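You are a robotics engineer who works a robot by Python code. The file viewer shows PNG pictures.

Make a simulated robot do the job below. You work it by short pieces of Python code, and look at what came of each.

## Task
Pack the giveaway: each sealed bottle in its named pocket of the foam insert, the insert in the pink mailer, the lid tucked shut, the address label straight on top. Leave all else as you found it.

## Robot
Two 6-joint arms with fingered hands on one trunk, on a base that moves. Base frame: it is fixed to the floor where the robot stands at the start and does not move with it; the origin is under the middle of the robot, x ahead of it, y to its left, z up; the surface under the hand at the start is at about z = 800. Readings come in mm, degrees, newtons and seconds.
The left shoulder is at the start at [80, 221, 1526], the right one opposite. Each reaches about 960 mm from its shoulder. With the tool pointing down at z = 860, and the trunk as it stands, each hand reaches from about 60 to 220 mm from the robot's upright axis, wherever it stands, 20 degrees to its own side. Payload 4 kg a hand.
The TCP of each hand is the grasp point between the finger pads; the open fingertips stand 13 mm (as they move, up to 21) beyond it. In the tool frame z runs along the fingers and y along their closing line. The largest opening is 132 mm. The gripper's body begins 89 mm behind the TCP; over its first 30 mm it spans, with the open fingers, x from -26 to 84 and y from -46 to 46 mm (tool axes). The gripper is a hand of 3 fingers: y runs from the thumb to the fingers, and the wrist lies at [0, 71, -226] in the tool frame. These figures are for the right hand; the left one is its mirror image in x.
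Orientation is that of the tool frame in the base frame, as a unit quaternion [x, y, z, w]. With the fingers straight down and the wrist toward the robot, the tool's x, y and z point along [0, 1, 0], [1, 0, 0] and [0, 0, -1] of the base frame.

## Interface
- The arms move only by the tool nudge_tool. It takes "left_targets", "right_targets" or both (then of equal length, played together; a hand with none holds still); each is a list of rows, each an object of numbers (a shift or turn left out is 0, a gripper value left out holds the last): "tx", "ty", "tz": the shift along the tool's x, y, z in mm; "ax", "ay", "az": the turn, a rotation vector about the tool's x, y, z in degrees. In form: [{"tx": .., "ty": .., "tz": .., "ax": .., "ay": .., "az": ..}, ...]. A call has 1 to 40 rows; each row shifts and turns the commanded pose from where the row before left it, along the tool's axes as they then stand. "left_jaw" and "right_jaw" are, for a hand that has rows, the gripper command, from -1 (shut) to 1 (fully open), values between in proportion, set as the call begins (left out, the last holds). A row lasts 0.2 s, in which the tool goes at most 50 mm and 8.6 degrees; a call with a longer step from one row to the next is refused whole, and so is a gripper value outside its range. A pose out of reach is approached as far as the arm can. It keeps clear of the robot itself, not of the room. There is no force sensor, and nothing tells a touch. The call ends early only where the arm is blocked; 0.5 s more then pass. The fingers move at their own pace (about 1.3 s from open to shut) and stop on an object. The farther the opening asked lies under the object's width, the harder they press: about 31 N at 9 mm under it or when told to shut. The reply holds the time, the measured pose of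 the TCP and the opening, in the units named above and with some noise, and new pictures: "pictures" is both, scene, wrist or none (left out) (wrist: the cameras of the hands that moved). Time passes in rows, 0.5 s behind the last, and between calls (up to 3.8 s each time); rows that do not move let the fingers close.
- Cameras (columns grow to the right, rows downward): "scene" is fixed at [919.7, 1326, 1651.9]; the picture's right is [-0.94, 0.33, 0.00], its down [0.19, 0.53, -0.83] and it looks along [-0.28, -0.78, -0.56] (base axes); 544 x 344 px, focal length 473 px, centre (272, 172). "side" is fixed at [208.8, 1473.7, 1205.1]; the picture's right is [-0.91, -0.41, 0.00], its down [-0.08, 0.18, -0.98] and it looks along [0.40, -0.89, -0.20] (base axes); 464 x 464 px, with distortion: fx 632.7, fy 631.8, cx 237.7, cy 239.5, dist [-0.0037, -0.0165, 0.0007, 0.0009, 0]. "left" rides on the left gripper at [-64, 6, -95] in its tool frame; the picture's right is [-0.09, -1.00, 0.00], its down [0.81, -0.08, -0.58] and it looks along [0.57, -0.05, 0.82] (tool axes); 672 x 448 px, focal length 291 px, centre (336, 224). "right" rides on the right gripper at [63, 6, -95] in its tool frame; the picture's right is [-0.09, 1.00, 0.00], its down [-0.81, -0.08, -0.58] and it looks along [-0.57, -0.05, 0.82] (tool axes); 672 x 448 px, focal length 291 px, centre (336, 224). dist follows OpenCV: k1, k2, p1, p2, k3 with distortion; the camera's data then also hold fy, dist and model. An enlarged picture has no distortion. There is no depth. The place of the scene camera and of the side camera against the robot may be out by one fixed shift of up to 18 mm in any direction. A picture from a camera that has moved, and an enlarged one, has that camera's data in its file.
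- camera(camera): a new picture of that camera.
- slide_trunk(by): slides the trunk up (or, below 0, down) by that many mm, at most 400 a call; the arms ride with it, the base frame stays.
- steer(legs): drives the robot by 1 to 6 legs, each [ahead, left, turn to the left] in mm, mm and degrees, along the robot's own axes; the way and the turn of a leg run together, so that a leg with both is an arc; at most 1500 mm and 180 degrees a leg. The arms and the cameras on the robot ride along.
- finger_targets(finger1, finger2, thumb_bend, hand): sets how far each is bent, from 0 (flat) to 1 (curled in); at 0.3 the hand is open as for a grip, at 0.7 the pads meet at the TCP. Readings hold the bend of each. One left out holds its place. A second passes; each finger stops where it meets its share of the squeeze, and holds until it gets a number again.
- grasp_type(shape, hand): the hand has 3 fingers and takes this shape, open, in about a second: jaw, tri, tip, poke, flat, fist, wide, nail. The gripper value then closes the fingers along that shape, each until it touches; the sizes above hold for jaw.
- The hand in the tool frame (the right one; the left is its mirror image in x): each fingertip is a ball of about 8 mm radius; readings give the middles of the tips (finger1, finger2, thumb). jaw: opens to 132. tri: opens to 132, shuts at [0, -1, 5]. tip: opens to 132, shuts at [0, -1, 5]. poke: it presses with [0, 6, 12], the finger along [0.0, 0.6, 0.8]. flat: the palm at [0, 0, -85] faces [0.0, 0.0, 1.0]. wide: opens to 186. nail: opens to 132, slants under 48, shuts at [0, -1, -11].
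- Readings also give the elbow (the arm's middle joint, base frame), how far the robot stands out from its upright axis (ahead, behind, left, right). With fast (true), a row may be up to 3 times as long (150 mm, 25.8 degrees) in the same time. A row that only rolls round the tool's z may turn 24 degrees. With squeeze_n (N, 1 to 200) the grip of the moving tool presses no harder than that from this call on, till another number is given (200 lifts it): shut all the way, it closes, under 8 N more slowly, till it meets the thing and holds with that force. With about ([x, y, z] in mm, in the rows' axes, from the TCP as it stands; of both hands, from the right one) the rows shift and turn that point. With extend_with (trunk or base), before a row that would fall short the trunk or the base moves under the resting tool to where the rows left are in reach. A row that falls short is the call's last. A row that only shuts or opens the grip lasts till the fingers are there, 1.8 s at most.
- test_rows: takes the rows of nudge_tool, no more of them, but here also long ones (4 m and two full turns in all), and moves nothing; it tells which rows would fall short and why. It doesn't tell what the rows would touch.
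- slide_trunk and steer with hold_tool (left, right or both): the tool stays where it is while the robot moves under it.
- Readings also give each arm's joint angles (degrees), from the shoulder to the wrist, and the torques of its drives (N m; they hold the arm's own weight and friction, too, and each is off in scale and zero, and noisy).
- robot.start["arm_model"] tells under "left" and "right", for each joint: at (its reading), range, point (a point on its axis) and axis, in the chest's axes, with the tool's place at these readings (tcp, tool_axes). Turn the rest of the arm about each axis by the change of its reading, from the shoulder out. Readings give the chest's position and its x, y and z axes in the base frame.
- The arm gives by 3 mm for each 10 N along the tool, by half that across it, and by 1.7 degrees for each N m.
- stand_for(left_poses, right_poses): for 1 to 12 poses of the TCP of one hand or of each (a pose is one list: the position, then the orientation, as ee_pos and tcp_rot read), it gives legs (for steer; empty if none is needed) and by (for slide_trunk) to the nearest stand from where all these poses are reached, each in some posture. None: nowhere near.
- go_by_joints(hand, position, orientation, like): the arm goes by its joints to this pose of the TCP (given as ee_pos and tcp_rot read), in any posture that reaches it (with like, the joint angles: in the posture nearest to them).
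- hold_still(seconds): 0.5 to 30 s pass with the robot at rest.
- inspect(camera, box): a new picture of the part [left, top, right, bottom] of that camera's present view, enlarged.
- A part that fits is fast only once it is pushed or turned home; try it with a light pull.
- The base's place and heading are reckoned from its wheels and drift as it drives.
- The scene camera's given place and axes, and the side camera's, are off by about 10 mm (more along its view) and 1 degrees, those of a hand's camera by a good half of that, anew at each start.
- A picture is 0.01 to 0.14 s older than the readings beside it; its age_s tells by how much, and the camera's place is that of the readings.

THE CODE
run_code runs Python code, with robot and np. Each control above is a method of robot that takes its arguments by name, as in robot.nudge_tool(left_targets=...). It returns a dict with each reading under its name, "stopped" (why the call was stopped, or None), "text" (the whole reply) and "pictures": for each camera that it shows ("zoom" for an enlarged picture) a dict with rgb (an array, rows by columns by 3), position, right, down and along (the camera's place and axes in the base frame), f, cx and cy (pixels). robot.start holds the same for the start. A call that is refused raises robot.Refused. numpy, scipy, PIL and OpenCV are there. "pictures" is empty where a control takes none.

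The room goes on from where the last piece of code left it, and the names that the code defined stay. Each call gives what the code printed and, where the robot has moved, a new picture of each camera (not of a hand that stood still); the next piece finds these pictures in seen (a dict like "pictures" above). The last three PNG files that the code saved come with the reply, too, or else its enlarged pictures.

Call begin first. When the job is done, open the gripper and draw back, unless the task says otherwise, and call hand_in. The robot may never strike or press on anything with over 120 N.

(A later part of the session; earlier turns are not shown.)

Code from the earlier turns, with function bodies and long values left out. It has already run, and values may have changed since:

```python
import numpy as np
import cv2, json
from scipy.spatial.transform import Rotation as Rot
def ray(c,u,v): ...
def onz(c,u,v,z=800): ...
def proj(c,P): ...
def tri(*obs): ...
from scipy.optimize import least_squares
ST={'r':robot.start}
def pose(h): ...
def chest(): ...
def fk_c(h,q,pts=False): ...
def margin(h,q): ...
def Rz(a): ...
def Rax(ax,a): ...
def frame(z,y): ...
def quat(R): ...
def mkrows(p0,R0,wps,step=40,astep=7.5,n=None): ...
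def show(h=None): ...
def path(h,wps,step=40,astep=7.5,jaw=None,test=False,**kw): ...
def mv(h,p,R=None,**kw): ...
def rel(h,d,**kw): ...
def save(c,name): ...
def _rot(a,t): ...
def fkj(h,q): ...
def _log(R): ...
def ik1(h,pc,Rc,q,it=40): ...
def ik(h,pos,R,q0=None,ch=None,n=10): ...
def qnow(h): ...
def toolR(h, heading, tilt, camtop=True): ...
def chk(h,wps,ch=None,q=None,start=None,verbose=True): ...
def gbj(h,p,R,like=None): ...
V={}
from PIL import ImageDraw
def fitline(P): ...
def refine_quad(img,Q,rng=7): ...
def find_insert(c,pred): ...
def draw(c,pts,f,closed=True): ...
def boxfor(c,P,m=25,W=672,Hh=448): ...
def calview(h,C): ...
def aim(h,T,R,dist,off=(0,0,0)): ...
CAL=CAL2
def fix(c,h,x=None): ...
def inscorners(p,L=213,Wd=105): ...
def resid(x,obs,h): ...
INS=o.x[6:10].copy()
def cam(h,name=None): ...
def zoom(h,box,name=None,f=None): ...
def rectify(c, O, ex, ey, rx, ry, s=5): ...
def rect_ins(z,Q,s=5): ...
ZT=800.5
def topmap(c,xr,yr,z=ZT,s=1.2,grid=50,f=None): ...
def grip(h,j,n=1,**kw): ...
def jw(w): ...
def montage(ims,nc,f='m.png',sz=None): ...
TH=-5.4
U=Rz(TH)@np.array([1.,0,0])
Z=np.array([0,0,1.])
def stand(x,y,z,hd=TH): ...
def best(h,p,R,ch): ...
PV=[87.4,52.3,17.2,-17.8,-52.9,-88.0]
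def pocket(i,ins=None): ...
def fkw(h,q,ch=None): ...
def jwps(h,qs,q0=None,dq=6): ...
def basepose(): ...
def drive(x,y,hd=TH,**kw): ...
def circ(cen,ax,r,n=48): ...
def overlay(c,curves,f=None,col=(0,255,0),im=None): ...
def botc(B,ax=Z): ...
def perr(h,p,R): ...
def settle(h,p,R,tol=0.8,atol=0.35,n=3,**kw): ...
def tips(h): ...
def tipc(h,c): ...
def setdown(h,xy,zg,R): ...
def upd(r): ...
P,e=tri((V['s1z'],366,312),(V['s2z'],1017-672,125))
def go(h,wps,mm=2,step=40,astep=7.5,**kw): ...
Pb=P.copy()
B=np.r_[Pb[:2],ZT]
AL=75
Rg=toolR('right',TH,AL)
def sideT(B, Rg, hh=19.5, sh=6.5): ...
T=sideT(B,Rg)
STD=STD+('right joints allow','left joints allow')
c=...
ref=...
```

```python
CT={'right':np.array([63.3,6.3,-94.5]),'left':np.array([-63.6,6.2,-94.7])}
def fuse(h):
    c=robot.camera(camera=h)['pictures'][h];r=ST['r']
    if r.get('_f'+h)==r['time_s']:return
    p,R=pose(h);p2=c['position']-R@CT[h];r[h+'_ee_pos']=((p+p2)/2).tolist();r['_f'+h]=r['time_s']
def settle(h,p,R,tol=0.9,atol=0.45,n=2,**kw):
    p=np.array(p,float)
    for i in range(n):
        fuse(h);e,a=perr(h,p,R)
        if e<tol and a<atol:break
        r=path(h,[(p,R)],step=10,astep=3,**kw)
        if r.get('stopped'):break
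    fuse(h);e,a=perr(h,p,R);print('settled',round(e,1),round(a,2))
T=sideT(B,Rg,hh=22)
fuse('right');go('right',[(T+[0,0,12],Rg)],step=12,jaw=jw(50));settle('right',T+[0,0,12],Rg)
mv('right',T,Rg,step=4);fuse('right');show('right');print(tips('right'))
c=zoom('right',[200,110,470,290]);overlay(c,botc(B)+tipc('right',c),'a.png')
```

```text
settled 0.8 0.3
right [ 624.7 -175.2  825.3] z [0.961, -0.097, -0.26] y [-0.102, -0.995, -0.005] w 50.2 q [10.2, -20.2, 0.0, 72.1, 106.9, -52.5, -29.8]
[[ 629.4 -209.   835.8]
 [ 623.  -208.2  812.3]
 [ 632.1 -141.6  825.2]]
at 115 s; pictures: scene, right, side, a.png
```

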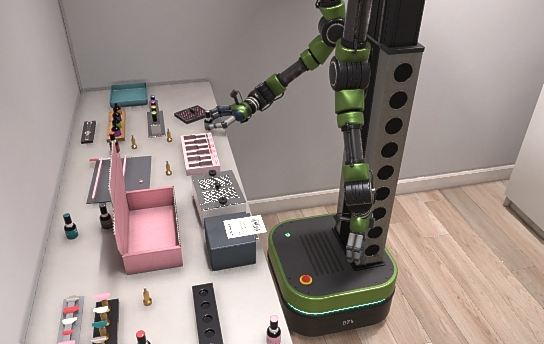

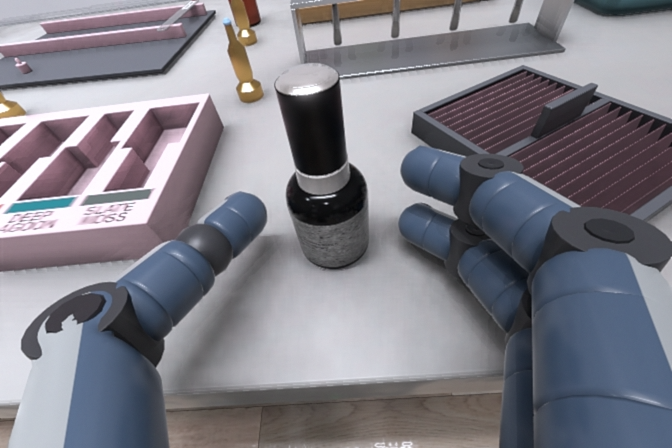

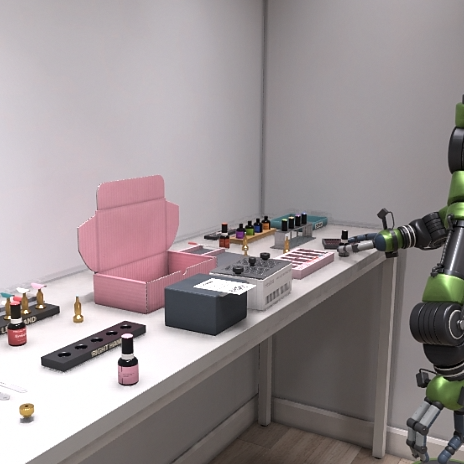

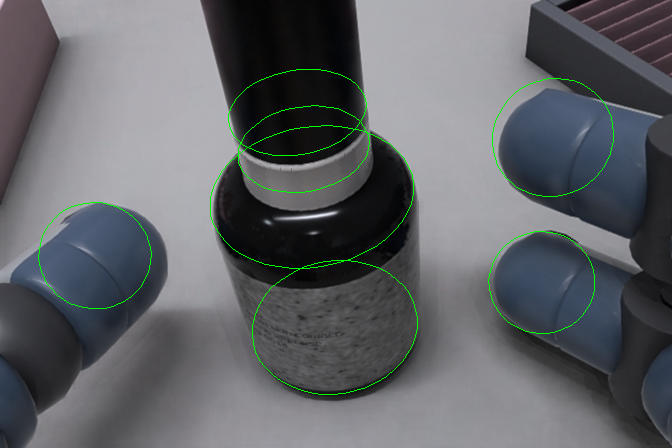

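```python
robot.nudge_tool(right_targets=mkrows(np.zeros(3),Rg,[(np.array([0,0,-1.5]),Rg)]))
upd(robot.hold_still(seconds=0.5));fuse('right');show('right')
c0=zoom('right',[170,50,500,290],'g0')
r=grip('right',-1,n=2,squeeze_n=10);r=upd(robot.hold_still(seconds=0.5));print(r['right_grip_width'],r['right_fingertips'],r['right_bend']);fuse('right')
GP=pose('right');c1=zoom('right',[170,50,500,290],'g1')
rel('right',[0,0,20],step=5);print(ST['r']['right_grip_width']);c2=zoom('right',[170,50,500,290],'g2')
montage([overlay(c0,botc(B)),overlay(c1,botc(B)),c2],3)
```

```text
right [ 624.5 -175.1  823.6] z [0.96, -0.095, -0.261] y [-0.101, -0.995, -0.007] w 50.2 q [10.0, -20.0, 0.0, 71.7, 107.1, -52.4, -30.1]
26.0 [[11.9, 21.4, 5.1], [-12.0, 20.3, 5.4], [-0.4, -20.5, 3.1]] [0.62, 0.62, 0.62]
26.0
at 119 s; pictures: scene, right, side
```

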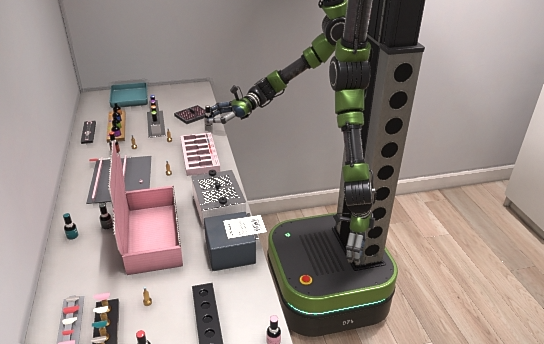

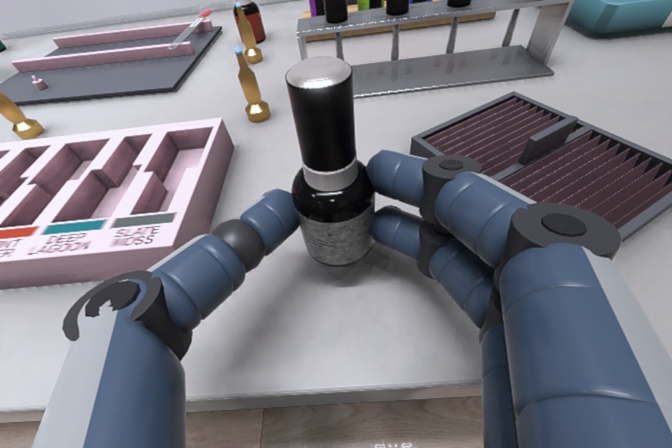

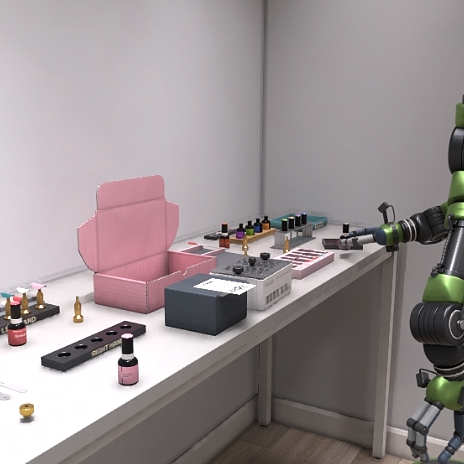

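View /workdir/runs/start0/m.png

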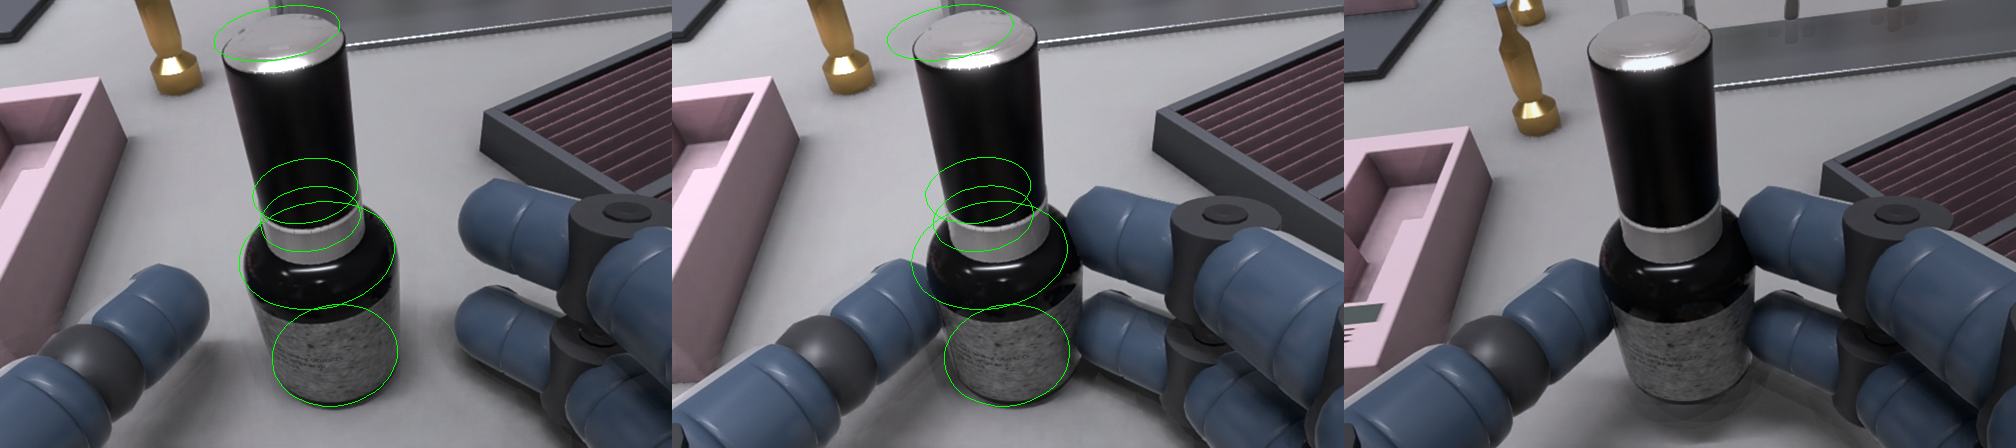

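```python
from scipy.ndimage import map_coordinates,gaussian_filter
PROF=[(0.8,13.9),(31,14.4),(69.3,8.3)]
def botc(B,ax=Z,o=None):
    return [circ(np.array(B)+np.array(ax)*h,ax,r) for h,r in PROF]
def silpts(o,B,ax):
    # returns 3D silhouette samples and outward directions
    v=B-o;v=v-ax*(v@ax);D=np.linalg.norm(v);v/=D;s=np.cross(ax,v);out=[]
    for r,hs in ((8.35,np.linspace(52,67,8)),(14.45,np.linspace(6,30,7))):
        for sg in (1,-1):
            n=-v*r/D+sg*s*np.sqrt(1-(r/D)**2)
            for h in hs:out.append((B+ax*h+n*r,n))
    for t in np.radians(np.linspace(-60,60,7)):
        n=-v*np.cos(t)+s*np.sin(t);out.append((B+ax*69.3+n*8.0,ax))
        out.append((B+ax*0.8+n*13.9,-ax))
    return out
def fitbottle(c,B0,a0,sig=(1.0,3,1.0,1.0,2.5),Rt=None,rng=(14,8,5,4)):
    # sig: prior of shift (mm) along axis, sideways, depth; tilt (deg) in depth, sideways
    im=gaussian_filter(np.asarray(c['rgb'],float),(0.9,0.9,0));o=c['position']
    v=B0-o;v=v-a0*(v@a0);v/=np.linalg.norm(v);s=np.cross(a0,v)
    def mod(x):
        a=a0+v*np.radians(x[3])+s*np.radians(x[4]);a/=np.linalg.norm(a)
        return B0+a0*20+a0*x[0]+s*x[1]+v*x[2]-a*20,a
    x=np.zeros(5);sc=c['f']/100
    for R_ in rng:
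        tg=[]
        for P,n in silpts(o,*mod(x)):
            p=proj(c,P);d=proj(c,P+n*.5)-p;d/=np.linalg.norm(d)
            ds=np.arange(-R_,R_+.1,.5)*sc/6;xy=p+ds[:,None]*d
            pr=np.stack([map_coordinates(im[...,k],[xy[:,1],xy[:,0]],order=1,mode='nearest') for k in range(3)],1)
            g=np.linalg.norm(np.gradient(np.sqrt(pr+10),axis=0),axis=1);j=np.argmax(g);tg.append((xy[j],d,min(1,g[j]/.8)))
        def f(x):
            return np.r_[[w*(proj(c,P)-t)@d/sc/.3 for (P,n),(t,d,w) in zip(silpts(o,*mod(x)),tg)],x/np.array(sig)*2]
        x=least_squares(f,x,loss='cauchy',f_scale=1.5).x
    B,a=mod(x);print('fit',x)
    return B,a
def showfit(c,B,a,f=None,extra=[]):
    im=overlay(c,botc(B,a)+extra);d=ImageDraw.Draw(im)
    for P,n in silpts(c['position'],B,a):
        p=proj(c,P);d.ellipse([p[0]-1,p[1]-1,p[0]+1,p[1]+1],fill=(255,0,0))
    if f:im.save(f)
    return im
def camframe(c,h):
    # tool pose that belongs to this picture's own camera data
    p,R=pose(h);return c['raw']['position']-R@CT[h],R
fuse('right')
Bg,ag=fitbottle(V['g0'],B,Z,sig=(.7,3,2,.01,.01))
B1,a1=fitbottle(V['g1'],Bg,Z,sig=(.5,3,1,1,2.5),rng=(24,14,8,5,4))
montage([showfit(V['g0'],Bg,ag),showfit(V['g1'],B1,a1)],2)
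```

```text
fit [-0.1 -0.5  0.   0.   0. ]
fit [-0.  -2.  -0.2  0.1 -0.5]
at 119 s; pictures: m.png
```

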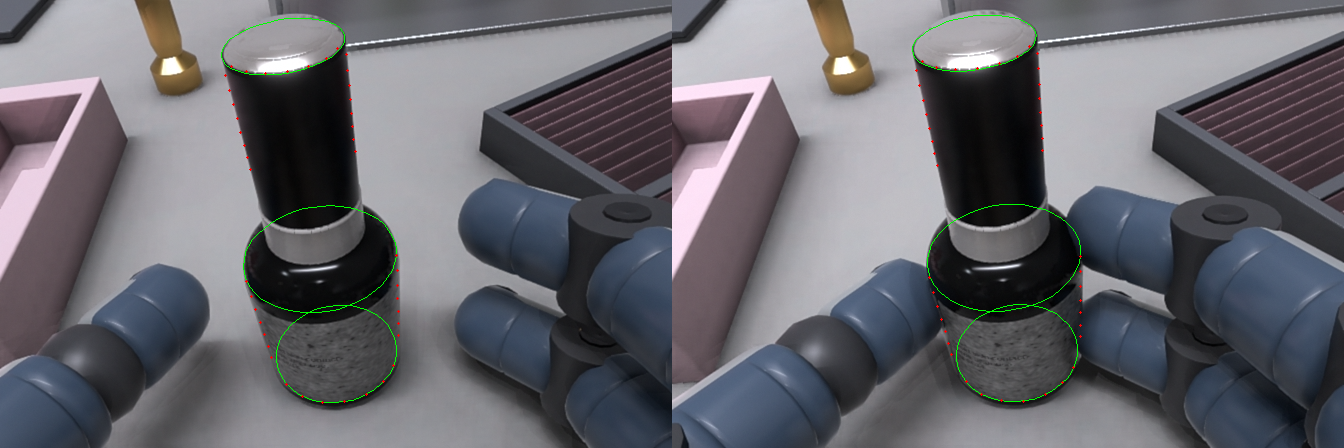

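```python
def camR(c): return np.c_[c['right'],c['down'],c['along']]
def tocam(c,B,a): return camR(c).T@(B-c['position']),camR(c).T@a
def fromcam(c,bc): return c['position']+camR(c)@bc[0],camR(c)@bc[1]
def pocketpoly(i):
    v=PV[i];s=1 if i%2==0 else -1
    pts=[(-37,15.7),(4,15.7),(4,9.5),(37,9.5),(37,-9.5),(4,-9.5),(4,-15.7),(-37,-15.7)]
    return np.array([(5.85+s*a,v+s*b) for a,b in pts])
def inssamples(skip=()):
    S=[]
    def add(poly,sg,st):
        A=sum(poly[i][0]*poly[(i+1)%len(poly)][1]-poly[i][1]*poly[(i+1)%len(poly)][0] for i in range(len(poly)))
        for i in range(len(poly)):
            a,b=poly[i],poly[(i+1)%len(poly)];L=np.linalg.norm(b-a);t=(b-a)/L;n=np.array([t[1],-t[0]])*np.sign(A)*sg
            k=max(1,int(L/st))
            for j in range(k):S.append((a+t*L*(j+.5)/k,n))
    add(np.array([(52.75,107),(52.75,-107),(-52.75,-107),(-52.75,107)]),1,5)
    for i in range(6):
        if i not in skip:add(pocketpoly(i),-1,7)
    return np.array([s[0] for s in S]),np.array([s[1] for s in S])
def insw(ins,p2,dz=0):
    p2=np.atleast_2d(p2);return ins[:3]+np.c_[p2,np.full(len(p2),dz)]@Rz(ins[3]).T
def projN(c,P):
    d=P-c['position'];z=d@c['along'];return np.c_[c['cx']+c['f']*(d@c['right'])/z,c['cy']+c['f']*(d@c['down'])/z]
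def fitins(c,ins0,rng=(3.0,2,1.3,1.0),skip=(),sig=(5,5,1.0,1.5),coarse=8):
    im=gaussian_filter(np.asarray(c['rgb'],float),(0.7,0.7,0));P2,N2=inssamples(skip);Hh,W=im.shape[:2]
    def samp(P):
        xy=projN(c,P);return np.stack([map_coordinates(im[...,k],[xy[:,1],xy[:,0]],order=1,mode='constant') for k in range(3)],1),xy
    def pinkness(col): return (col[:,0]-col[:,1]>8)&(col[:,2]-col[:,1]>4)&(col[:,0]>90)
    x=np.array(ins0,float)
    if coarse:
        bs=-1e9
        for dx in np.arange(-coarse,coarse+.1,1):
            for dy in np.arange(-coarse,coarse+.1,1):
                t=ins0+[dx,dy,0,0];a,_=samp(insw(t,P2-N2*1.0));b,xy=samp(insw(t,P2+N2*1.0))
                sc=(np.clip(a[:,0]-b[:,0],-20,40)*pinkness(a)*(b[:,0]>0)).sum()
                if sc>bs:bs=sc;x=t
    for R_ in rng:
        ds=np.arange(-R_,R_+.01,.1);pr=np.array([samp(insw(x,P2+N2*d))[0] for d in ds])
        g=-np.gradient(pr[...,0],axis=0)*10;j=g.argmax(0);gm=g.max(0);off=ds[j]
        a,xy=samp(insw(x,P2+N2*(off-1.2)[:,None]));b,_=samp(insw(x,P2+N2*(off+1.0)[:,None]))
        ok=pinkness(a)&(gm>8)&(j>0)&(j<len(ds)-1)&(b[:,0]>0)&(b[:,2]-b[:,0]<15)
        tg=projN(c,insw(x,P2+N2*off[:,None]))[ok];p2,n2=P2[ok],N2[ok];t2=np.c_[-n2[:,1],n2[:,0]]
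        tt=projN(c,insw(x,p2+t2))-projN(c,insw(x,p2));nn=np.c_[-tt[:,1],tt[:,0]];nn/=np.linalg.norm(nn,axis=1)[:,None]
        scl=np.abs(((projN(c,insw(x,p2+n2))-projN(c,insw(x,p2)))*nn).sum(1))
        f=lambda y:np.r_[((projN(c,insw(y,p2))-tg)*nn).sum(1)/scl/.3,(y-ins0)/np.array(sig)*2]
        o=least_squares(f,x,loss='cauchy',f_scale=1.0);x=o.x
    print('insert',np.round(x,2).tolist(),'n',ok.sum(),'med res',round(np.median(np.abs(o.fun[:-4]))*.3,2))
    return x
def inscurves(ins):
    cv=[insw(ins,np.array([(52.75,107),(52.75,-107),(-52.75,-107),(-52.75,107),(52.75,107)]))]
    for i in range(6):p=pocketpoly(i);cv.append(insw(ins,np.r_[p,p[:1]]))
    return cv
BC=tocam(V['g1'],B1,a1)
pg,Rgm=camframe(V['g1'],'right');BT=(Rgm.T@(B1-pg),Rgm.T@a1);print(BT[0],np.round(BT[1],3).tolist())
c=cam('right');INS=fitins(c,INS);overlay(c,inscurves(INS),'a.png')
def placepose(i,ins,hgt,BT):
    p,d=pocket(i,ins);Bw=p-d*35.3+[0,0,hgt]
    Ft=frame(BT[1],[0,1,0]);Fw=frame(d,np.cross(-Z,d))   # tool y stays level
    R=Fw@Ft.T
    return Bw-R@BT[0],R
Tp,Rpl=placepose(0,INS,12.5,BT);print(Tp,np.round(Rpl,2))
wps=[(pose('right')[0]+[0,0,60],Rg),([680,-80,920],toolR('right',TH,30)),(Tp+[0,0,60],Rpl)]
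chk('right',wps)
```

```text
[-21.5   1.2  10.6] [0.968, 0.005, -0.252]
insert [700.46, -1.62, 822.56, -5.37] n 16 med res 0.13
[702.8  87.3 839.9] [[ 1.  -0.1 -0.2]
 [-0.1 -1.   0. ]
 [-0.2 -0.  -1. ]]
  wp [ 623.5 -174.2  902.4] q [  8.8 -27.5   0.   92.2  97.3 -48.4 -14.1] err 0.0 margin 38.5
  wp [680. -80. 920.] q [-14.  -10.4   0.  106.7  35.9 -63.2  86.3] err 0.1 margin 38.3
  wp [702.8  87.3 899.9] q [-26.8  26.3   0.   60.9  41.9 -81.4 117.7] err 0.1 margin 33.5
at 119 s; pictures: a.png
```

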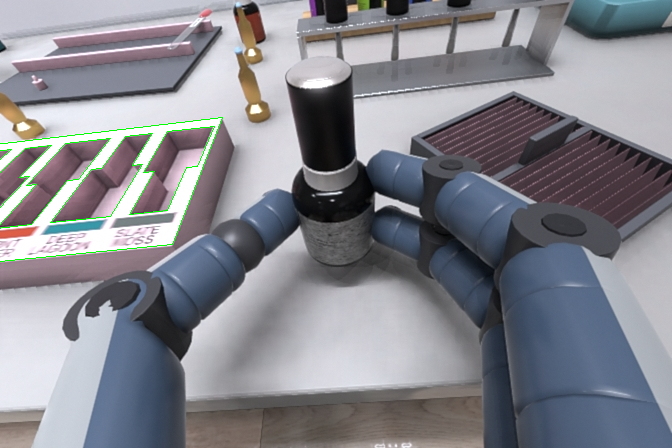

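```python
import inspect as _i
def pinkness(col): return ((col[:,0]-col[:,1]>8)&(col[:,2]-col[:,1]>3)&(col[:,0]>90))|(col[:,0]>243)
def fitins(c,ins0,rng=(3.0,2,1.3,1.0),skip=(),sig=(5,5,1.0,1.5),coarse=8,occ=None):
    im=gaussian_filter(np.asarray(c['rgb'],float),(0.7,0.7,0));P2,N2=inssamples(skip);Hh,W=im.shape[:2];ins0=np.array(ins0,float)
    def samp(P):
        xy=projN(c,P);return np.stack([map_coordinates(im[...,k],[xy[:,1],xy[:,0]],order=1,mode='constant') for k in range(3)],1),xy
    x=np.array(ins0,float)
    if coarse:
        bs=-1e9
        for dx in np.arange(-coarse,coarse+.1,1):
            for dy in np.arange(-coarse,coarse+.1,1):
                t=ins0+[dx,dy,0,0];a,_=samp(insw(t,P2-N2*1.0));b,xy=samp(insw(t,P2+N2*1.0))
                sc=(np.clip(a[:,0]-b[:,0],-20,40)*pinkness(a)*(b[:,0]>0)).sum()
                if sc>bs:bs=sc;x=t
    for R_ in rng:
        ds=np.arange(-R_,R_+.01,.1);pr=np.array([samp(insw(x,P2+N2*d))[0] for d in ds])
        g=-np.gradient(pr[...,0],axis=0)*10;j=g.argmax(0);gm=g.max(0);off=ds[j]
        a,xy=samp(insw(x,P2+N2*(off-1.2)[:,None]));b,_=samp(insw(x,P2+N2*(off+1.0)[:,None]))
        ok=pinkness(a)&(gm>8)&(j>0)&(j<len(ds)-1)&(b[:,0]>0)&(b[:,2]-b[:,0]<15)
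        tg=projN(c,insw(x,P2+N2*off[:,None]))[ok];p2,n2=P2[ok],N2[ok];t2=np.c_[-n2[:,1],n2[:,0]]
        tt=projN(c,insw(x,p2+t2))-projN(c,insw(x,p2));nn=np.c_[-tt[:,1],tt[:,0]];nn/=np.linalg.norm(nn,axis=1)[:,None]
        scl=np.abs(((projN(c,insw(x,p2+n2))-projN(c,insw(x,p2)))*nn).sum(1))
        f=lambda y:np.r_[((projN(c,insw(y,p2))-tg)*nn).sum(1)/scl/.3,(y-ins0)/np.array(sig)*2]
        o=least_squares(f,x,loss='cauchy',f_scale=1.0);x=o.x
    print('insert',np.round(x,2).tolist(),'n',ok.sum(),'med res',round(np.median(np.abs(o.fun[:-4]))*.3,2))
    return x
INS[2]=824
go('right',wps,step=25,astep=6);upd(robot.hold_still(seconds=0.5));fuse('right');show('right')
c=cam('right');INS=fitins(c,INS)
z=zoom('right',[180,20,600,300]);INS=fitins(z,INS,coarse=0)
Bw,aw=fromcam(z,BC);Bw,aw=fitbottle(z,Bw,aw,sig=(.5,1,1,1,1),rng=(8,5,4));showfit(z,Bw,aw,'a.png',inscurves(INS))
```

```text
right [705.6  87.5 901.2] z [-0.253, 0.026, -0.967] y [-0.083, -0.997, -0.005] w 26.6 q [-26.5, 25.5, 0.0, 62.9, 42.2, -82.5, 117.7]
insert [701.89, 0.5, 822.89, -5.57] n 129 med res 0.25
insert [701.73, 0.41, 822.95, -5.46] n 96 med res 0.15
fit [-0.4  0.2  0.3 -0.1 -0.4]
at 124 s; pictures: scene, right, side, a.png
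```

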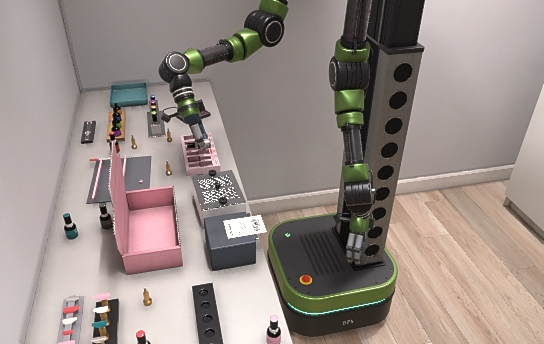

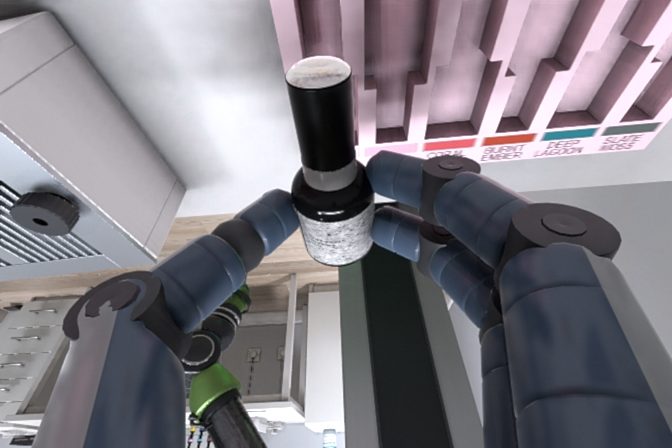

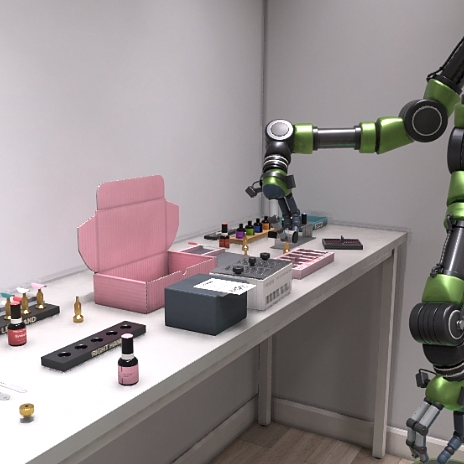

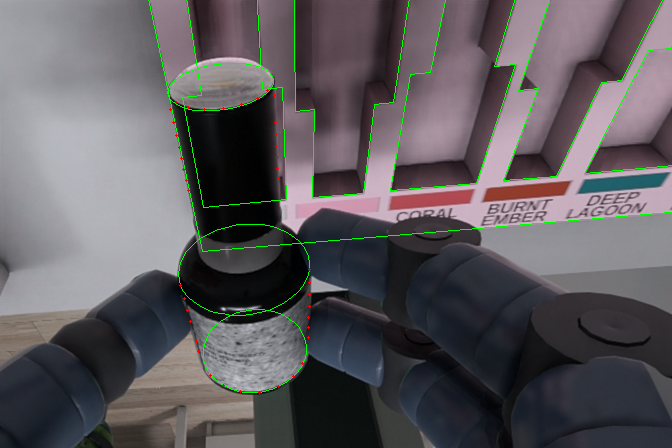

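```python
def measure(i,h='right',f='a.png',skip=()):
    global INS,BC
    upd(robot.hold_still(seconds=0.5));fuse(h)
    c=cam(h);ins=fitins(c,INS,skip=skip,coarse=4)
    Bw,aw=fromcam(c,BC);p,d=pocket(i,ins)
    cen=proj(c,Bw+aw*30);side=np.sign(proj(c,ins[:3])[0]-cen[0])
    x0=int(np.clip(336-240+side*70,0,672-480));z=zoom(h,[x0,0,x0+480,320]);ins=fitins(z,ins,coarse=0,skip=skip,sig=(5,5,2,1.5))
    zb=zoom(h,[170,35,500,290]);Bw,aw=fromcam(zb,BC);Bw,aw=fitbottle(zb,Bw,aw,sig=(.4,1,.5,.7,1),rng=(8,5,4))
    INS=ins;p,d=pocket(i,ins);cb=Bw+aw*35.3;l=np.cross(Z,d)
    e=np.array([(cb-p)@d,(cb-p)@l,(cb-p)[2]]);print('long,lat,height',e,'yaw',round(np.degrees(aw@l),2),'pitch',round(np.degrees(aw[2]),2))
    if f:showfit(z,Bw,aw,f,inscurves(ins))
    return cb,aw,p,d
def relmove(h,dp,dR=np.eye(3),about=None,step=8,astep=3,**kw):
    p,R=pose(h);about=p if about is None else about
    return path(h,[(about+dR@(p-about)+dp,dR@R)],step=step,astep=astep,**kw)
def correct(m,hgt,h='right',step=8):
    cb,aw,p,d=m;ax=np.cross(aw,d);dR=Rot.from_rotvec(ax).as_matrix()
    return relmove(h,p+[0,0,hgt]-cb,dR,cb,step=step)
m=measure(0);correct(m,28)
m=measure(0);correct(m,16,step=4)
m=measure(0);print(tips('right'))
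```

```text
insert [702.05, 0.55, 823.02, -5.62] n 131 med res 0.2
insert [701.79, 0.38, 822.96, -5.43] n 118 med res 0.13
fit [-0.2  0.2  0.1 -0.2 -0.4]
long,lat,height [ 2.1 -1.7 72.8] yaw 0.03 pitch 0.48
insert [703.31, -0.38, 821.78, -5.57] n 81 med res 0.19
insert [703.28, -0.43, 821.75, -5.51] n 73 med res 0.11
fit [-0.2  0.6  0.2 -0.2 -0.4]
long,lat,height [-2.4 -0.2 29. ] yaw 0.18 pitch -0.15
insert [702.0, -0.37, 823.54, -5.51] n 69 med res 0.12
insert [701.93, -0.32, 823.66, -5.58] n 53 med res 0.09
fit [-0.   0.6 -0.  -0.3 -0.4]
long,lat,height [ 0.   0.5 15.6] yaw 0.31 pitch 0.26
[[712.   67.9 836.9]
 [689.6  70.5 842.9]
 [704.8 109.8 841. ]]
at 129 s; pictures: scene, right, side, a.png
```

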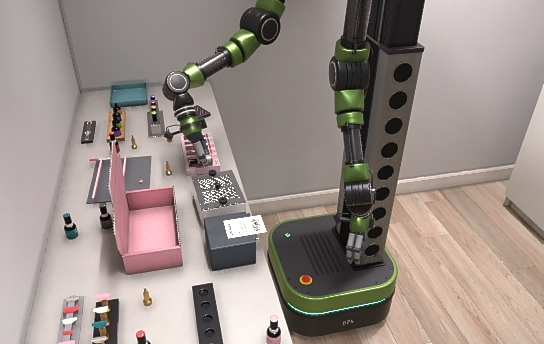

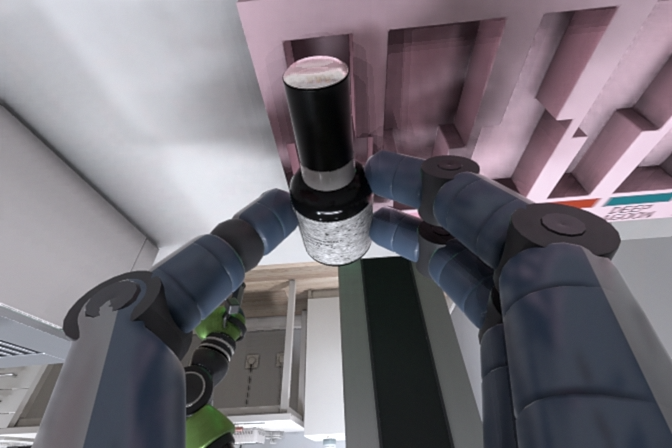

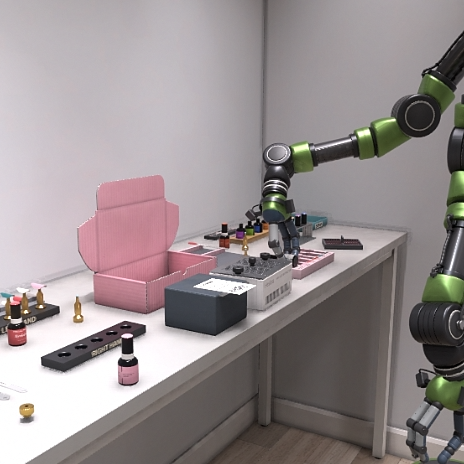

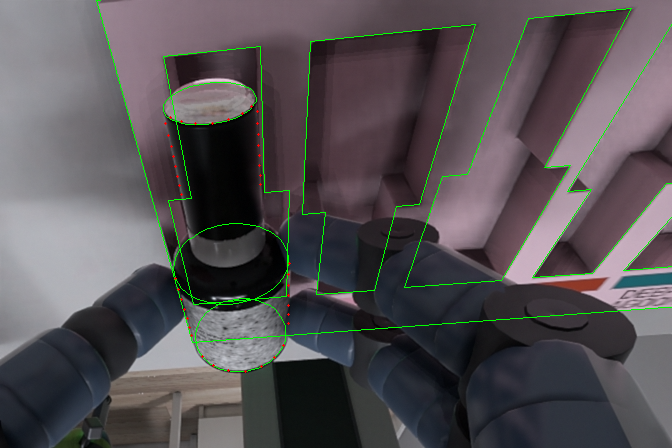

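```python
correct(m,11.7,step=2);m=measure(0,f=None)
assert abs((m[0]-m[2])@m[3])<1.3 and abs((m[0]-m[2])@np.cross(Z,m[3]))<1.0
grip('right',jw(33),n=3);c1=zoom('right',[170,0,530,290])
grip('right',jw(40),n=1)
relmove('right',np.array([0,0,40.]),step=8);c2=cam('right')
montage([c1,c2],2)
```

```text
insert [702.12, -0.32, 822.41, -5.72] n 64 med res 0.13
insert [702.12, -0.4, 822.41, -5.68] n 53 med res 0.1
fit [ 0.   0.7 -0.3 -0.6 -0.3]
long,lat,height [-0.   0.7 12.7] yaw -0.19 pitch 0.57
at 135 s; pictures: scene, right, side, m.png
```

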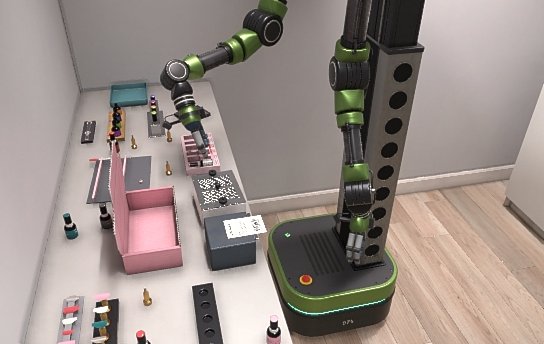

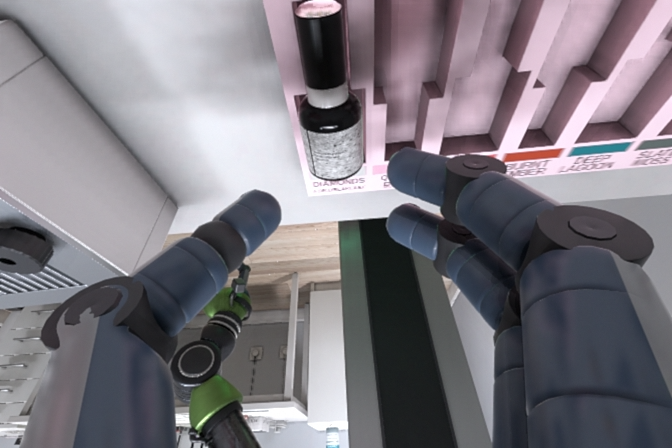

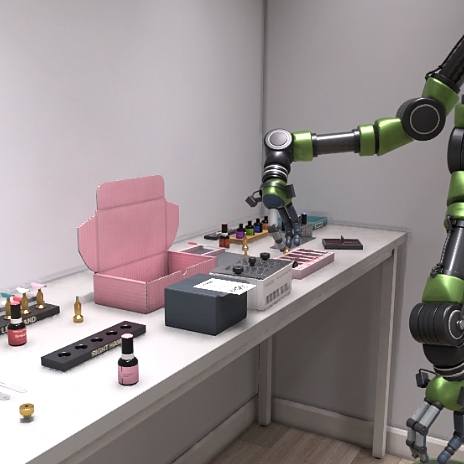

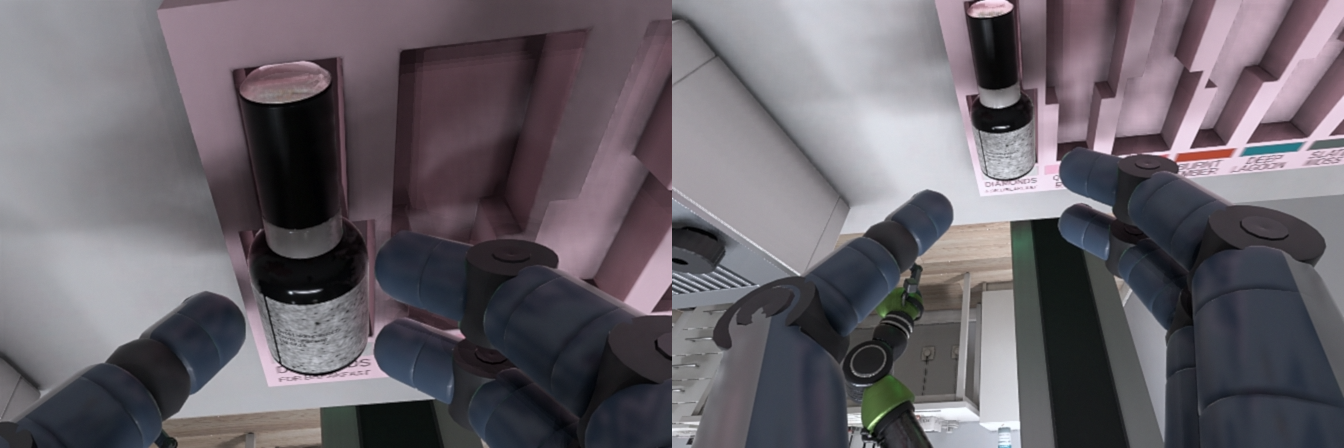

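```python
def seated(c,i,ins):
    p,d=pocket(i,ins);Bw,aw=fitbottle(c,p-d*35.3+[0,0,-1],d,sig=(2,1,3,3,1.5),rng=(12,8,5,4));cb=Bw+aw*35.3;l=np.cross(Z,d)
    print('pocket',i,'long,lat,height',np.array([(cb-p)@d,(cb-p)@l,(cb-p)[2]]),'pitch',round(np.degrees(aw[2]),1));return Bw,aw
i1=fitins(c1,INS,coarse=0,skip=(0,));Bw,aw=seated(c1,0,i1);showfit(c1,Bw,aw,'b.png',inscurves(i1))
go('right',[([690,60,930],toolR('right',TH,10)),([650,30,900],toolR('right',TH,50))]);upd(robot.hold_still(seconds=0.5))
c=cam('right');z=zoom('right',boxfor(c,inscorners(INS,214,105.5),10));INS=fitins(z,INS,skip=(0,));Bw,aw=seated(z,0,INS);save(z,'a.png')
```

```text
insert [702.06, 0.15, 822.84, -5.46] n 34 med res 0.04
fit [ 3.4 -0.8 -4.4 -4.   1.9]
pocket 0 long,lat,height [ 3.4 -0.6  4.4] pitch 4.1
insert [700.71, -0.01, 824.07, -5.48] n 196 med res 0.11
fit [-1.8  0.3 -6.2  4.1 -0.1]
pocket 0 long,lat,height [-1.8 -1.7  3.8] pitch -3.9
at 138 s; pictures: scene, right, side, b.png, a.png
```

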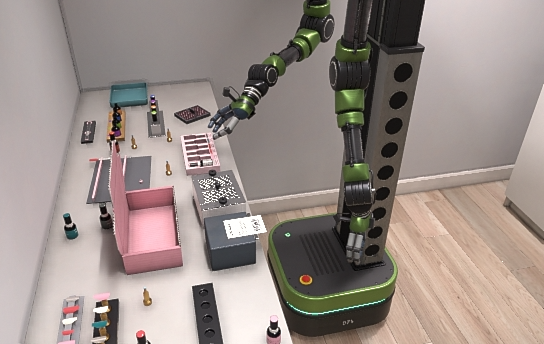

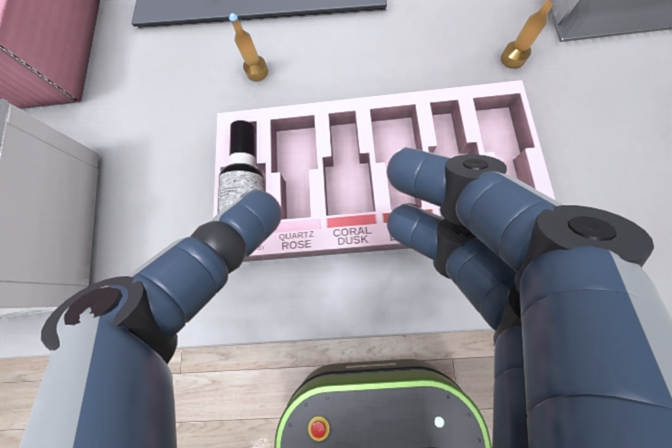

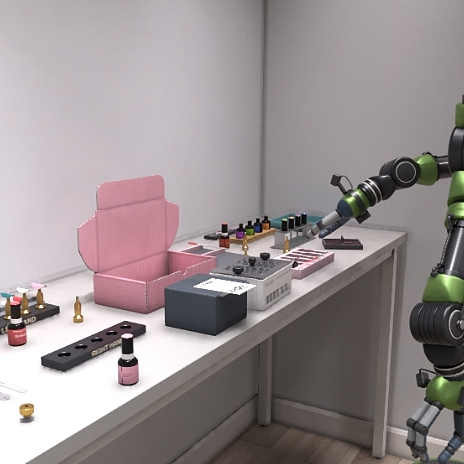

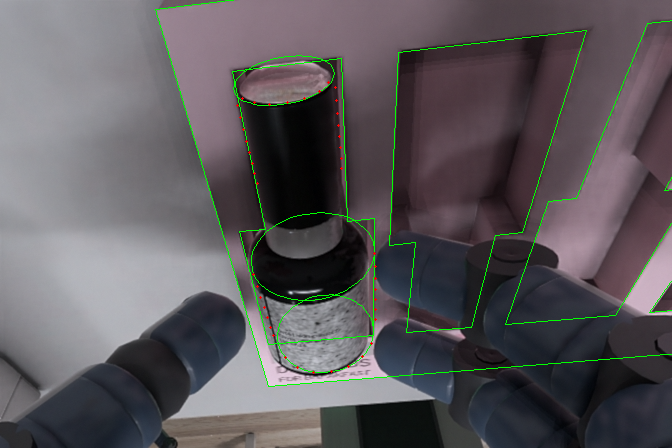

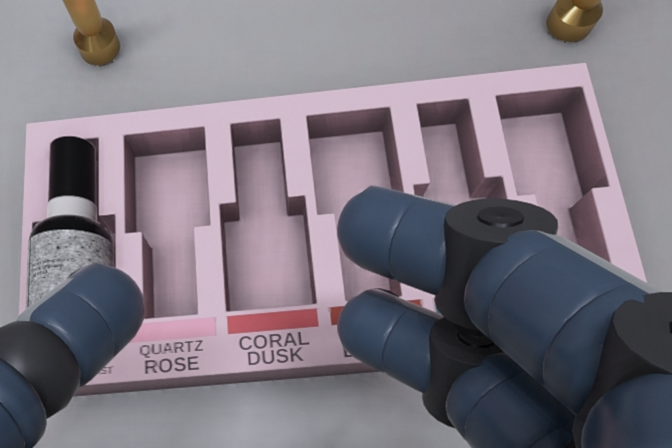

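```python
go('right',[([690,-30,880],toolR('right',50,70))],jaw=1);upd(robot.hold_still(seconds=0.5))
c=cam('right');p,d=pocket(0);z=zoom('right',boxfor(c,[p-d*45,p+d*45,p+[0,0,20]],20));ins=fitins(c,INS,skip=(0,))
p,d=pocket(0,ins)
overlay(z,botc(p-d*35.3+[0,0,-1],d)+inscurves(ins)[1:2],'a.png')
```

```text
insert [701.18, -1.54, 823.81, -5.57] n 213 med res 0.1
at 141 s; pictures: scene, right, side, a.png
```

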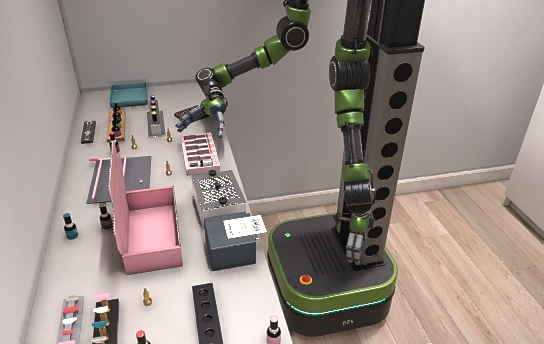

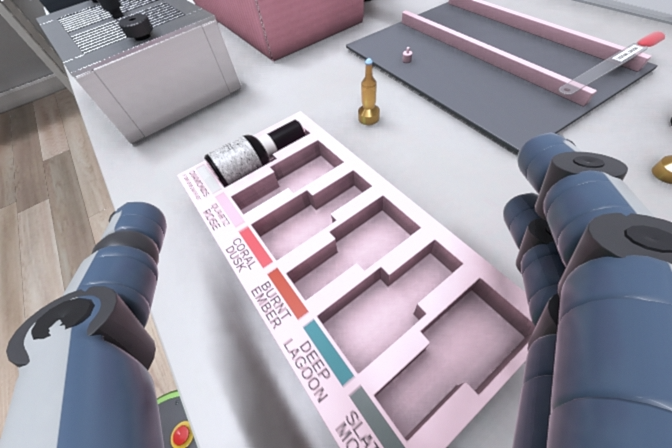

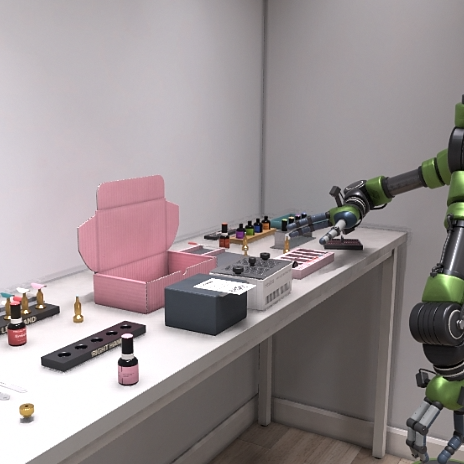

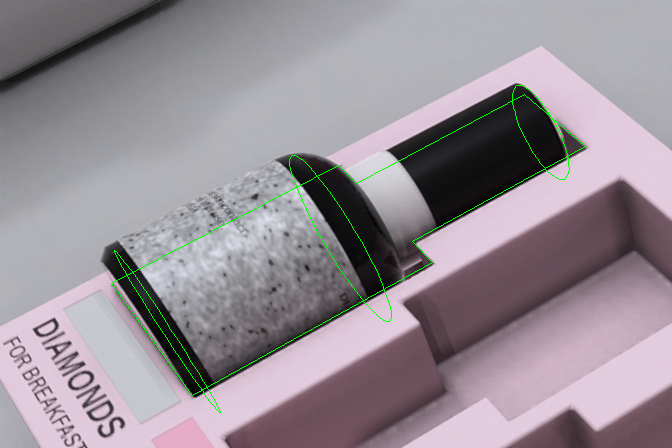

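```python
go('right',[([700,-60,960],toolR('right',10,45)),([740,-120,960],toolR('right',TH-15,35))],jaw=jw(70))
drive(335,30)
def lookb(h,xy,name,m=22):
    upd(robot.hold_still(seconds=0.5));fuse(h);c=cam(h)
    return zoom(h,boxfor(c,[np.r_[xy[:2],800],np.r_[xy[:2],872]],m),name)
E=np.array([968,-115.])
z1=lookb('right',E,'e1')
Rp=toolR('right',TH-30,0)
go('right',[(np.r_[E,930],Rp)]);z2=lookb('right',E,'e2');show('right')
montage([z1,z2],2)
```

```text
base [335.2, 32.9, -5.1]
right [ 970.5 -114.6  930. ] z [0.002, -0.001, -1.0] y [-0.583, -0.813, -0.001] w 69.6 q [-7.7, 24.1, 0.0, 71.1, 32.3, -70.8, 123.9]
at 149 s; pictures: scene, right, left, side, m.png
```

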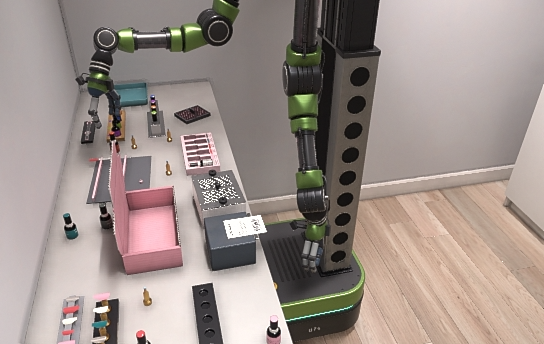

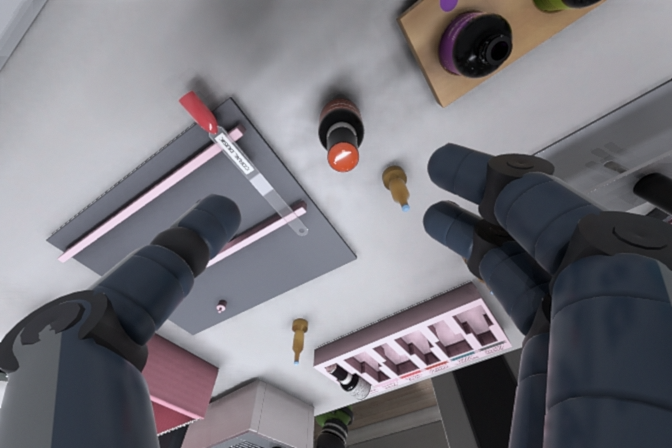

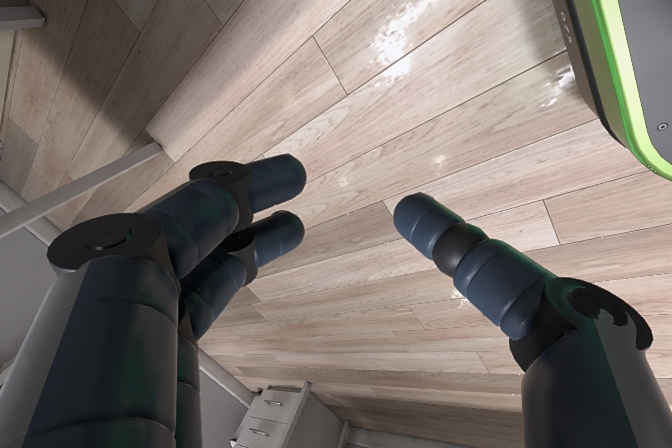

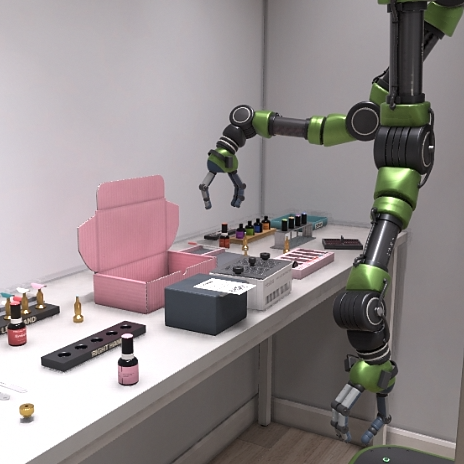

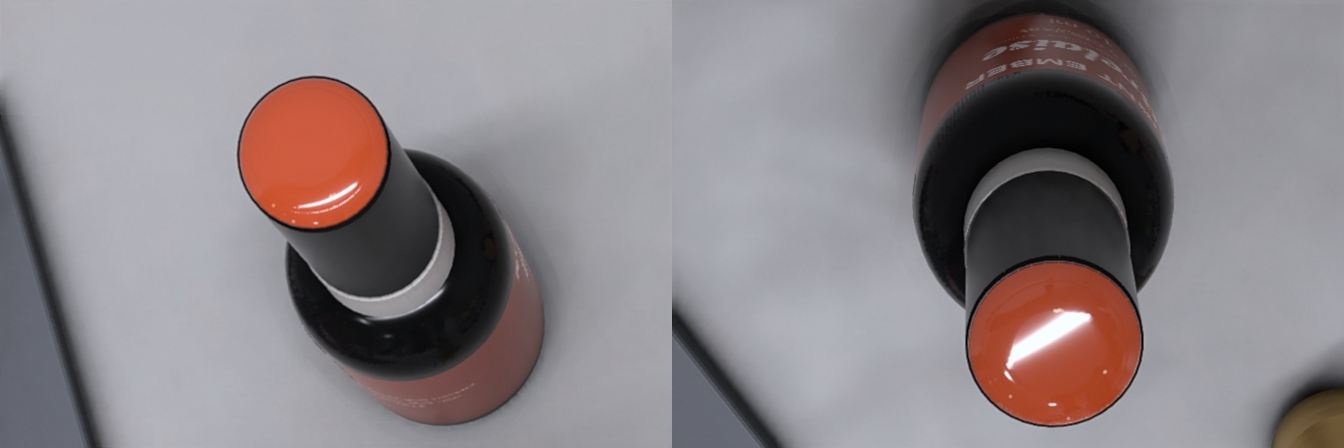

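```python
P,e=tri((V['e1'],313,152),(V['e2'],382,342));print(P,e)
def toppick(h,P,Rp,op=42):
    T=np.r_[P[:2],ZT+63]-2.6*Rp[:,1];fuse(h)
    go(h,[(T+[0,0,30],Rp)],jaw=jw(op),step=15);settle(h,T+[0,0,30],Rp)
    go(h,[(T,Rp)],step=8);fuse(h);show(h)
    c=zoom(h,[230,110,450,290]);im1=overlay(c,botc(np.r_[P[:2],ZT]))
    Pn=onz(c,*proj(c,P),P[2])
    return im1
def closecap(h):
    r=grip(h,-1,n=2,squeeze_n=8);r=upd(robot.hold_still(seconds=0.5));print(r[h+'_grip_width'],r[h+'_fingertips']);fuse(h)
    assert 4<r[h+'_grip_width']<14
    zg=pose(h)[0][2];relmove(h,np.array([0,0,15.]),step=5);return zg
toppick('right',P,Rp).save('a.png')
```

```text
[ 964.4 -117.8  871. ] [1. 1.]
settled 0.7 0.29
right [ 966.4 -113.2  863.6] z [0.005, 0.003, -1.0] y [-0.581, -0.814, -0.005] w 41.6 q [-7.9, 24.9, 0.0, 58.8, 35.4, -61.0, 116.9]
at 153 s; pictures: scene, right, side, a.png
```

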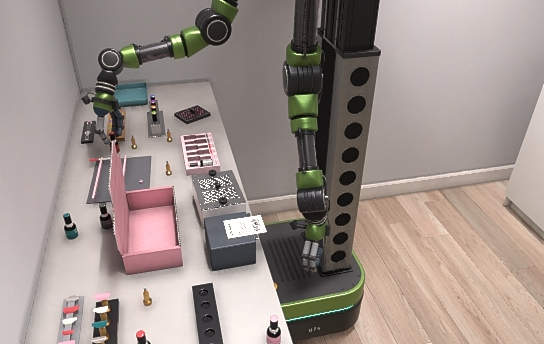

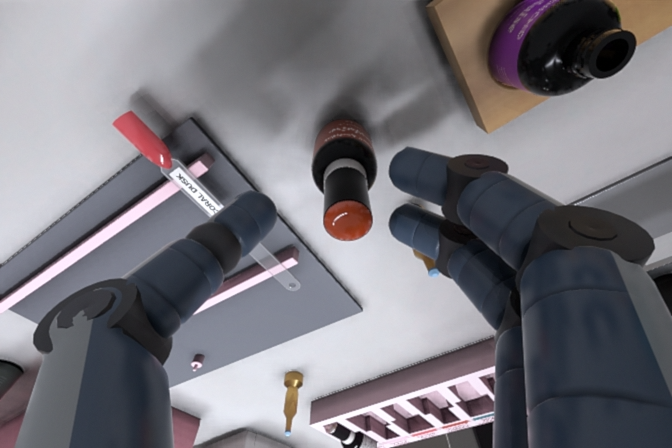

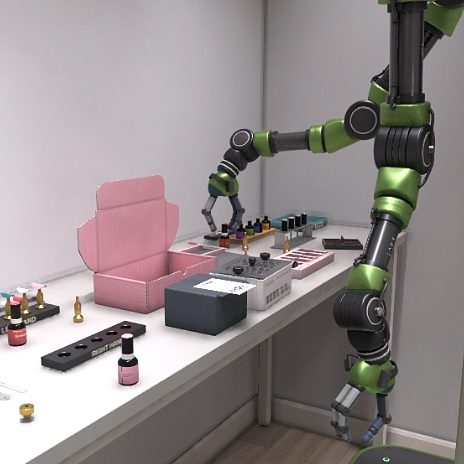

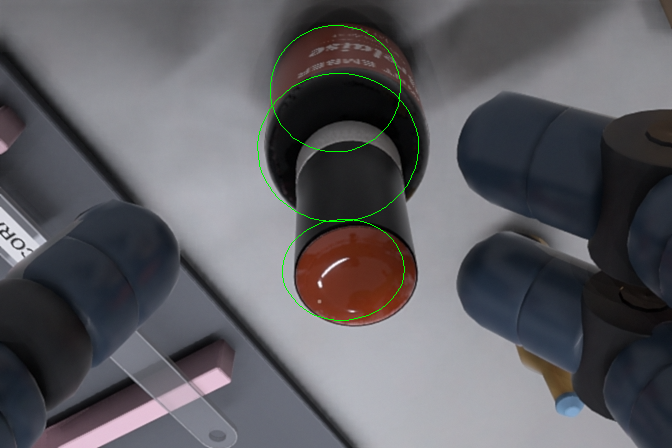

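```python
def capfix(h,u,v,ref=(342,226)):
    c=cam(h);d=onz(c,u,v,870.5)-onz(c,*ref,870.5);print('shift',d);relmove(h,d,step=3)
capfix('right',348,219);c1=zoom('right',[230,110,450,290])
zg=closecap('right');c2=zoom('right',[230,110,450,290]);montage([c1,c2],2)
relmove('right',np.array([0,0,70.]),step=20);print(zg,ST['r']['right_grip_width'])
```

```text
shift [ 0.9 -3.4  0. ]
8.1 [[11.9, 9.9, 4.8], [-11.6, 12.2, 5.6], [-0.4, -13.7, 3.7]]
863.3346406667621 8.0
at 159 s; pictures: scene, right, side, m.png
```

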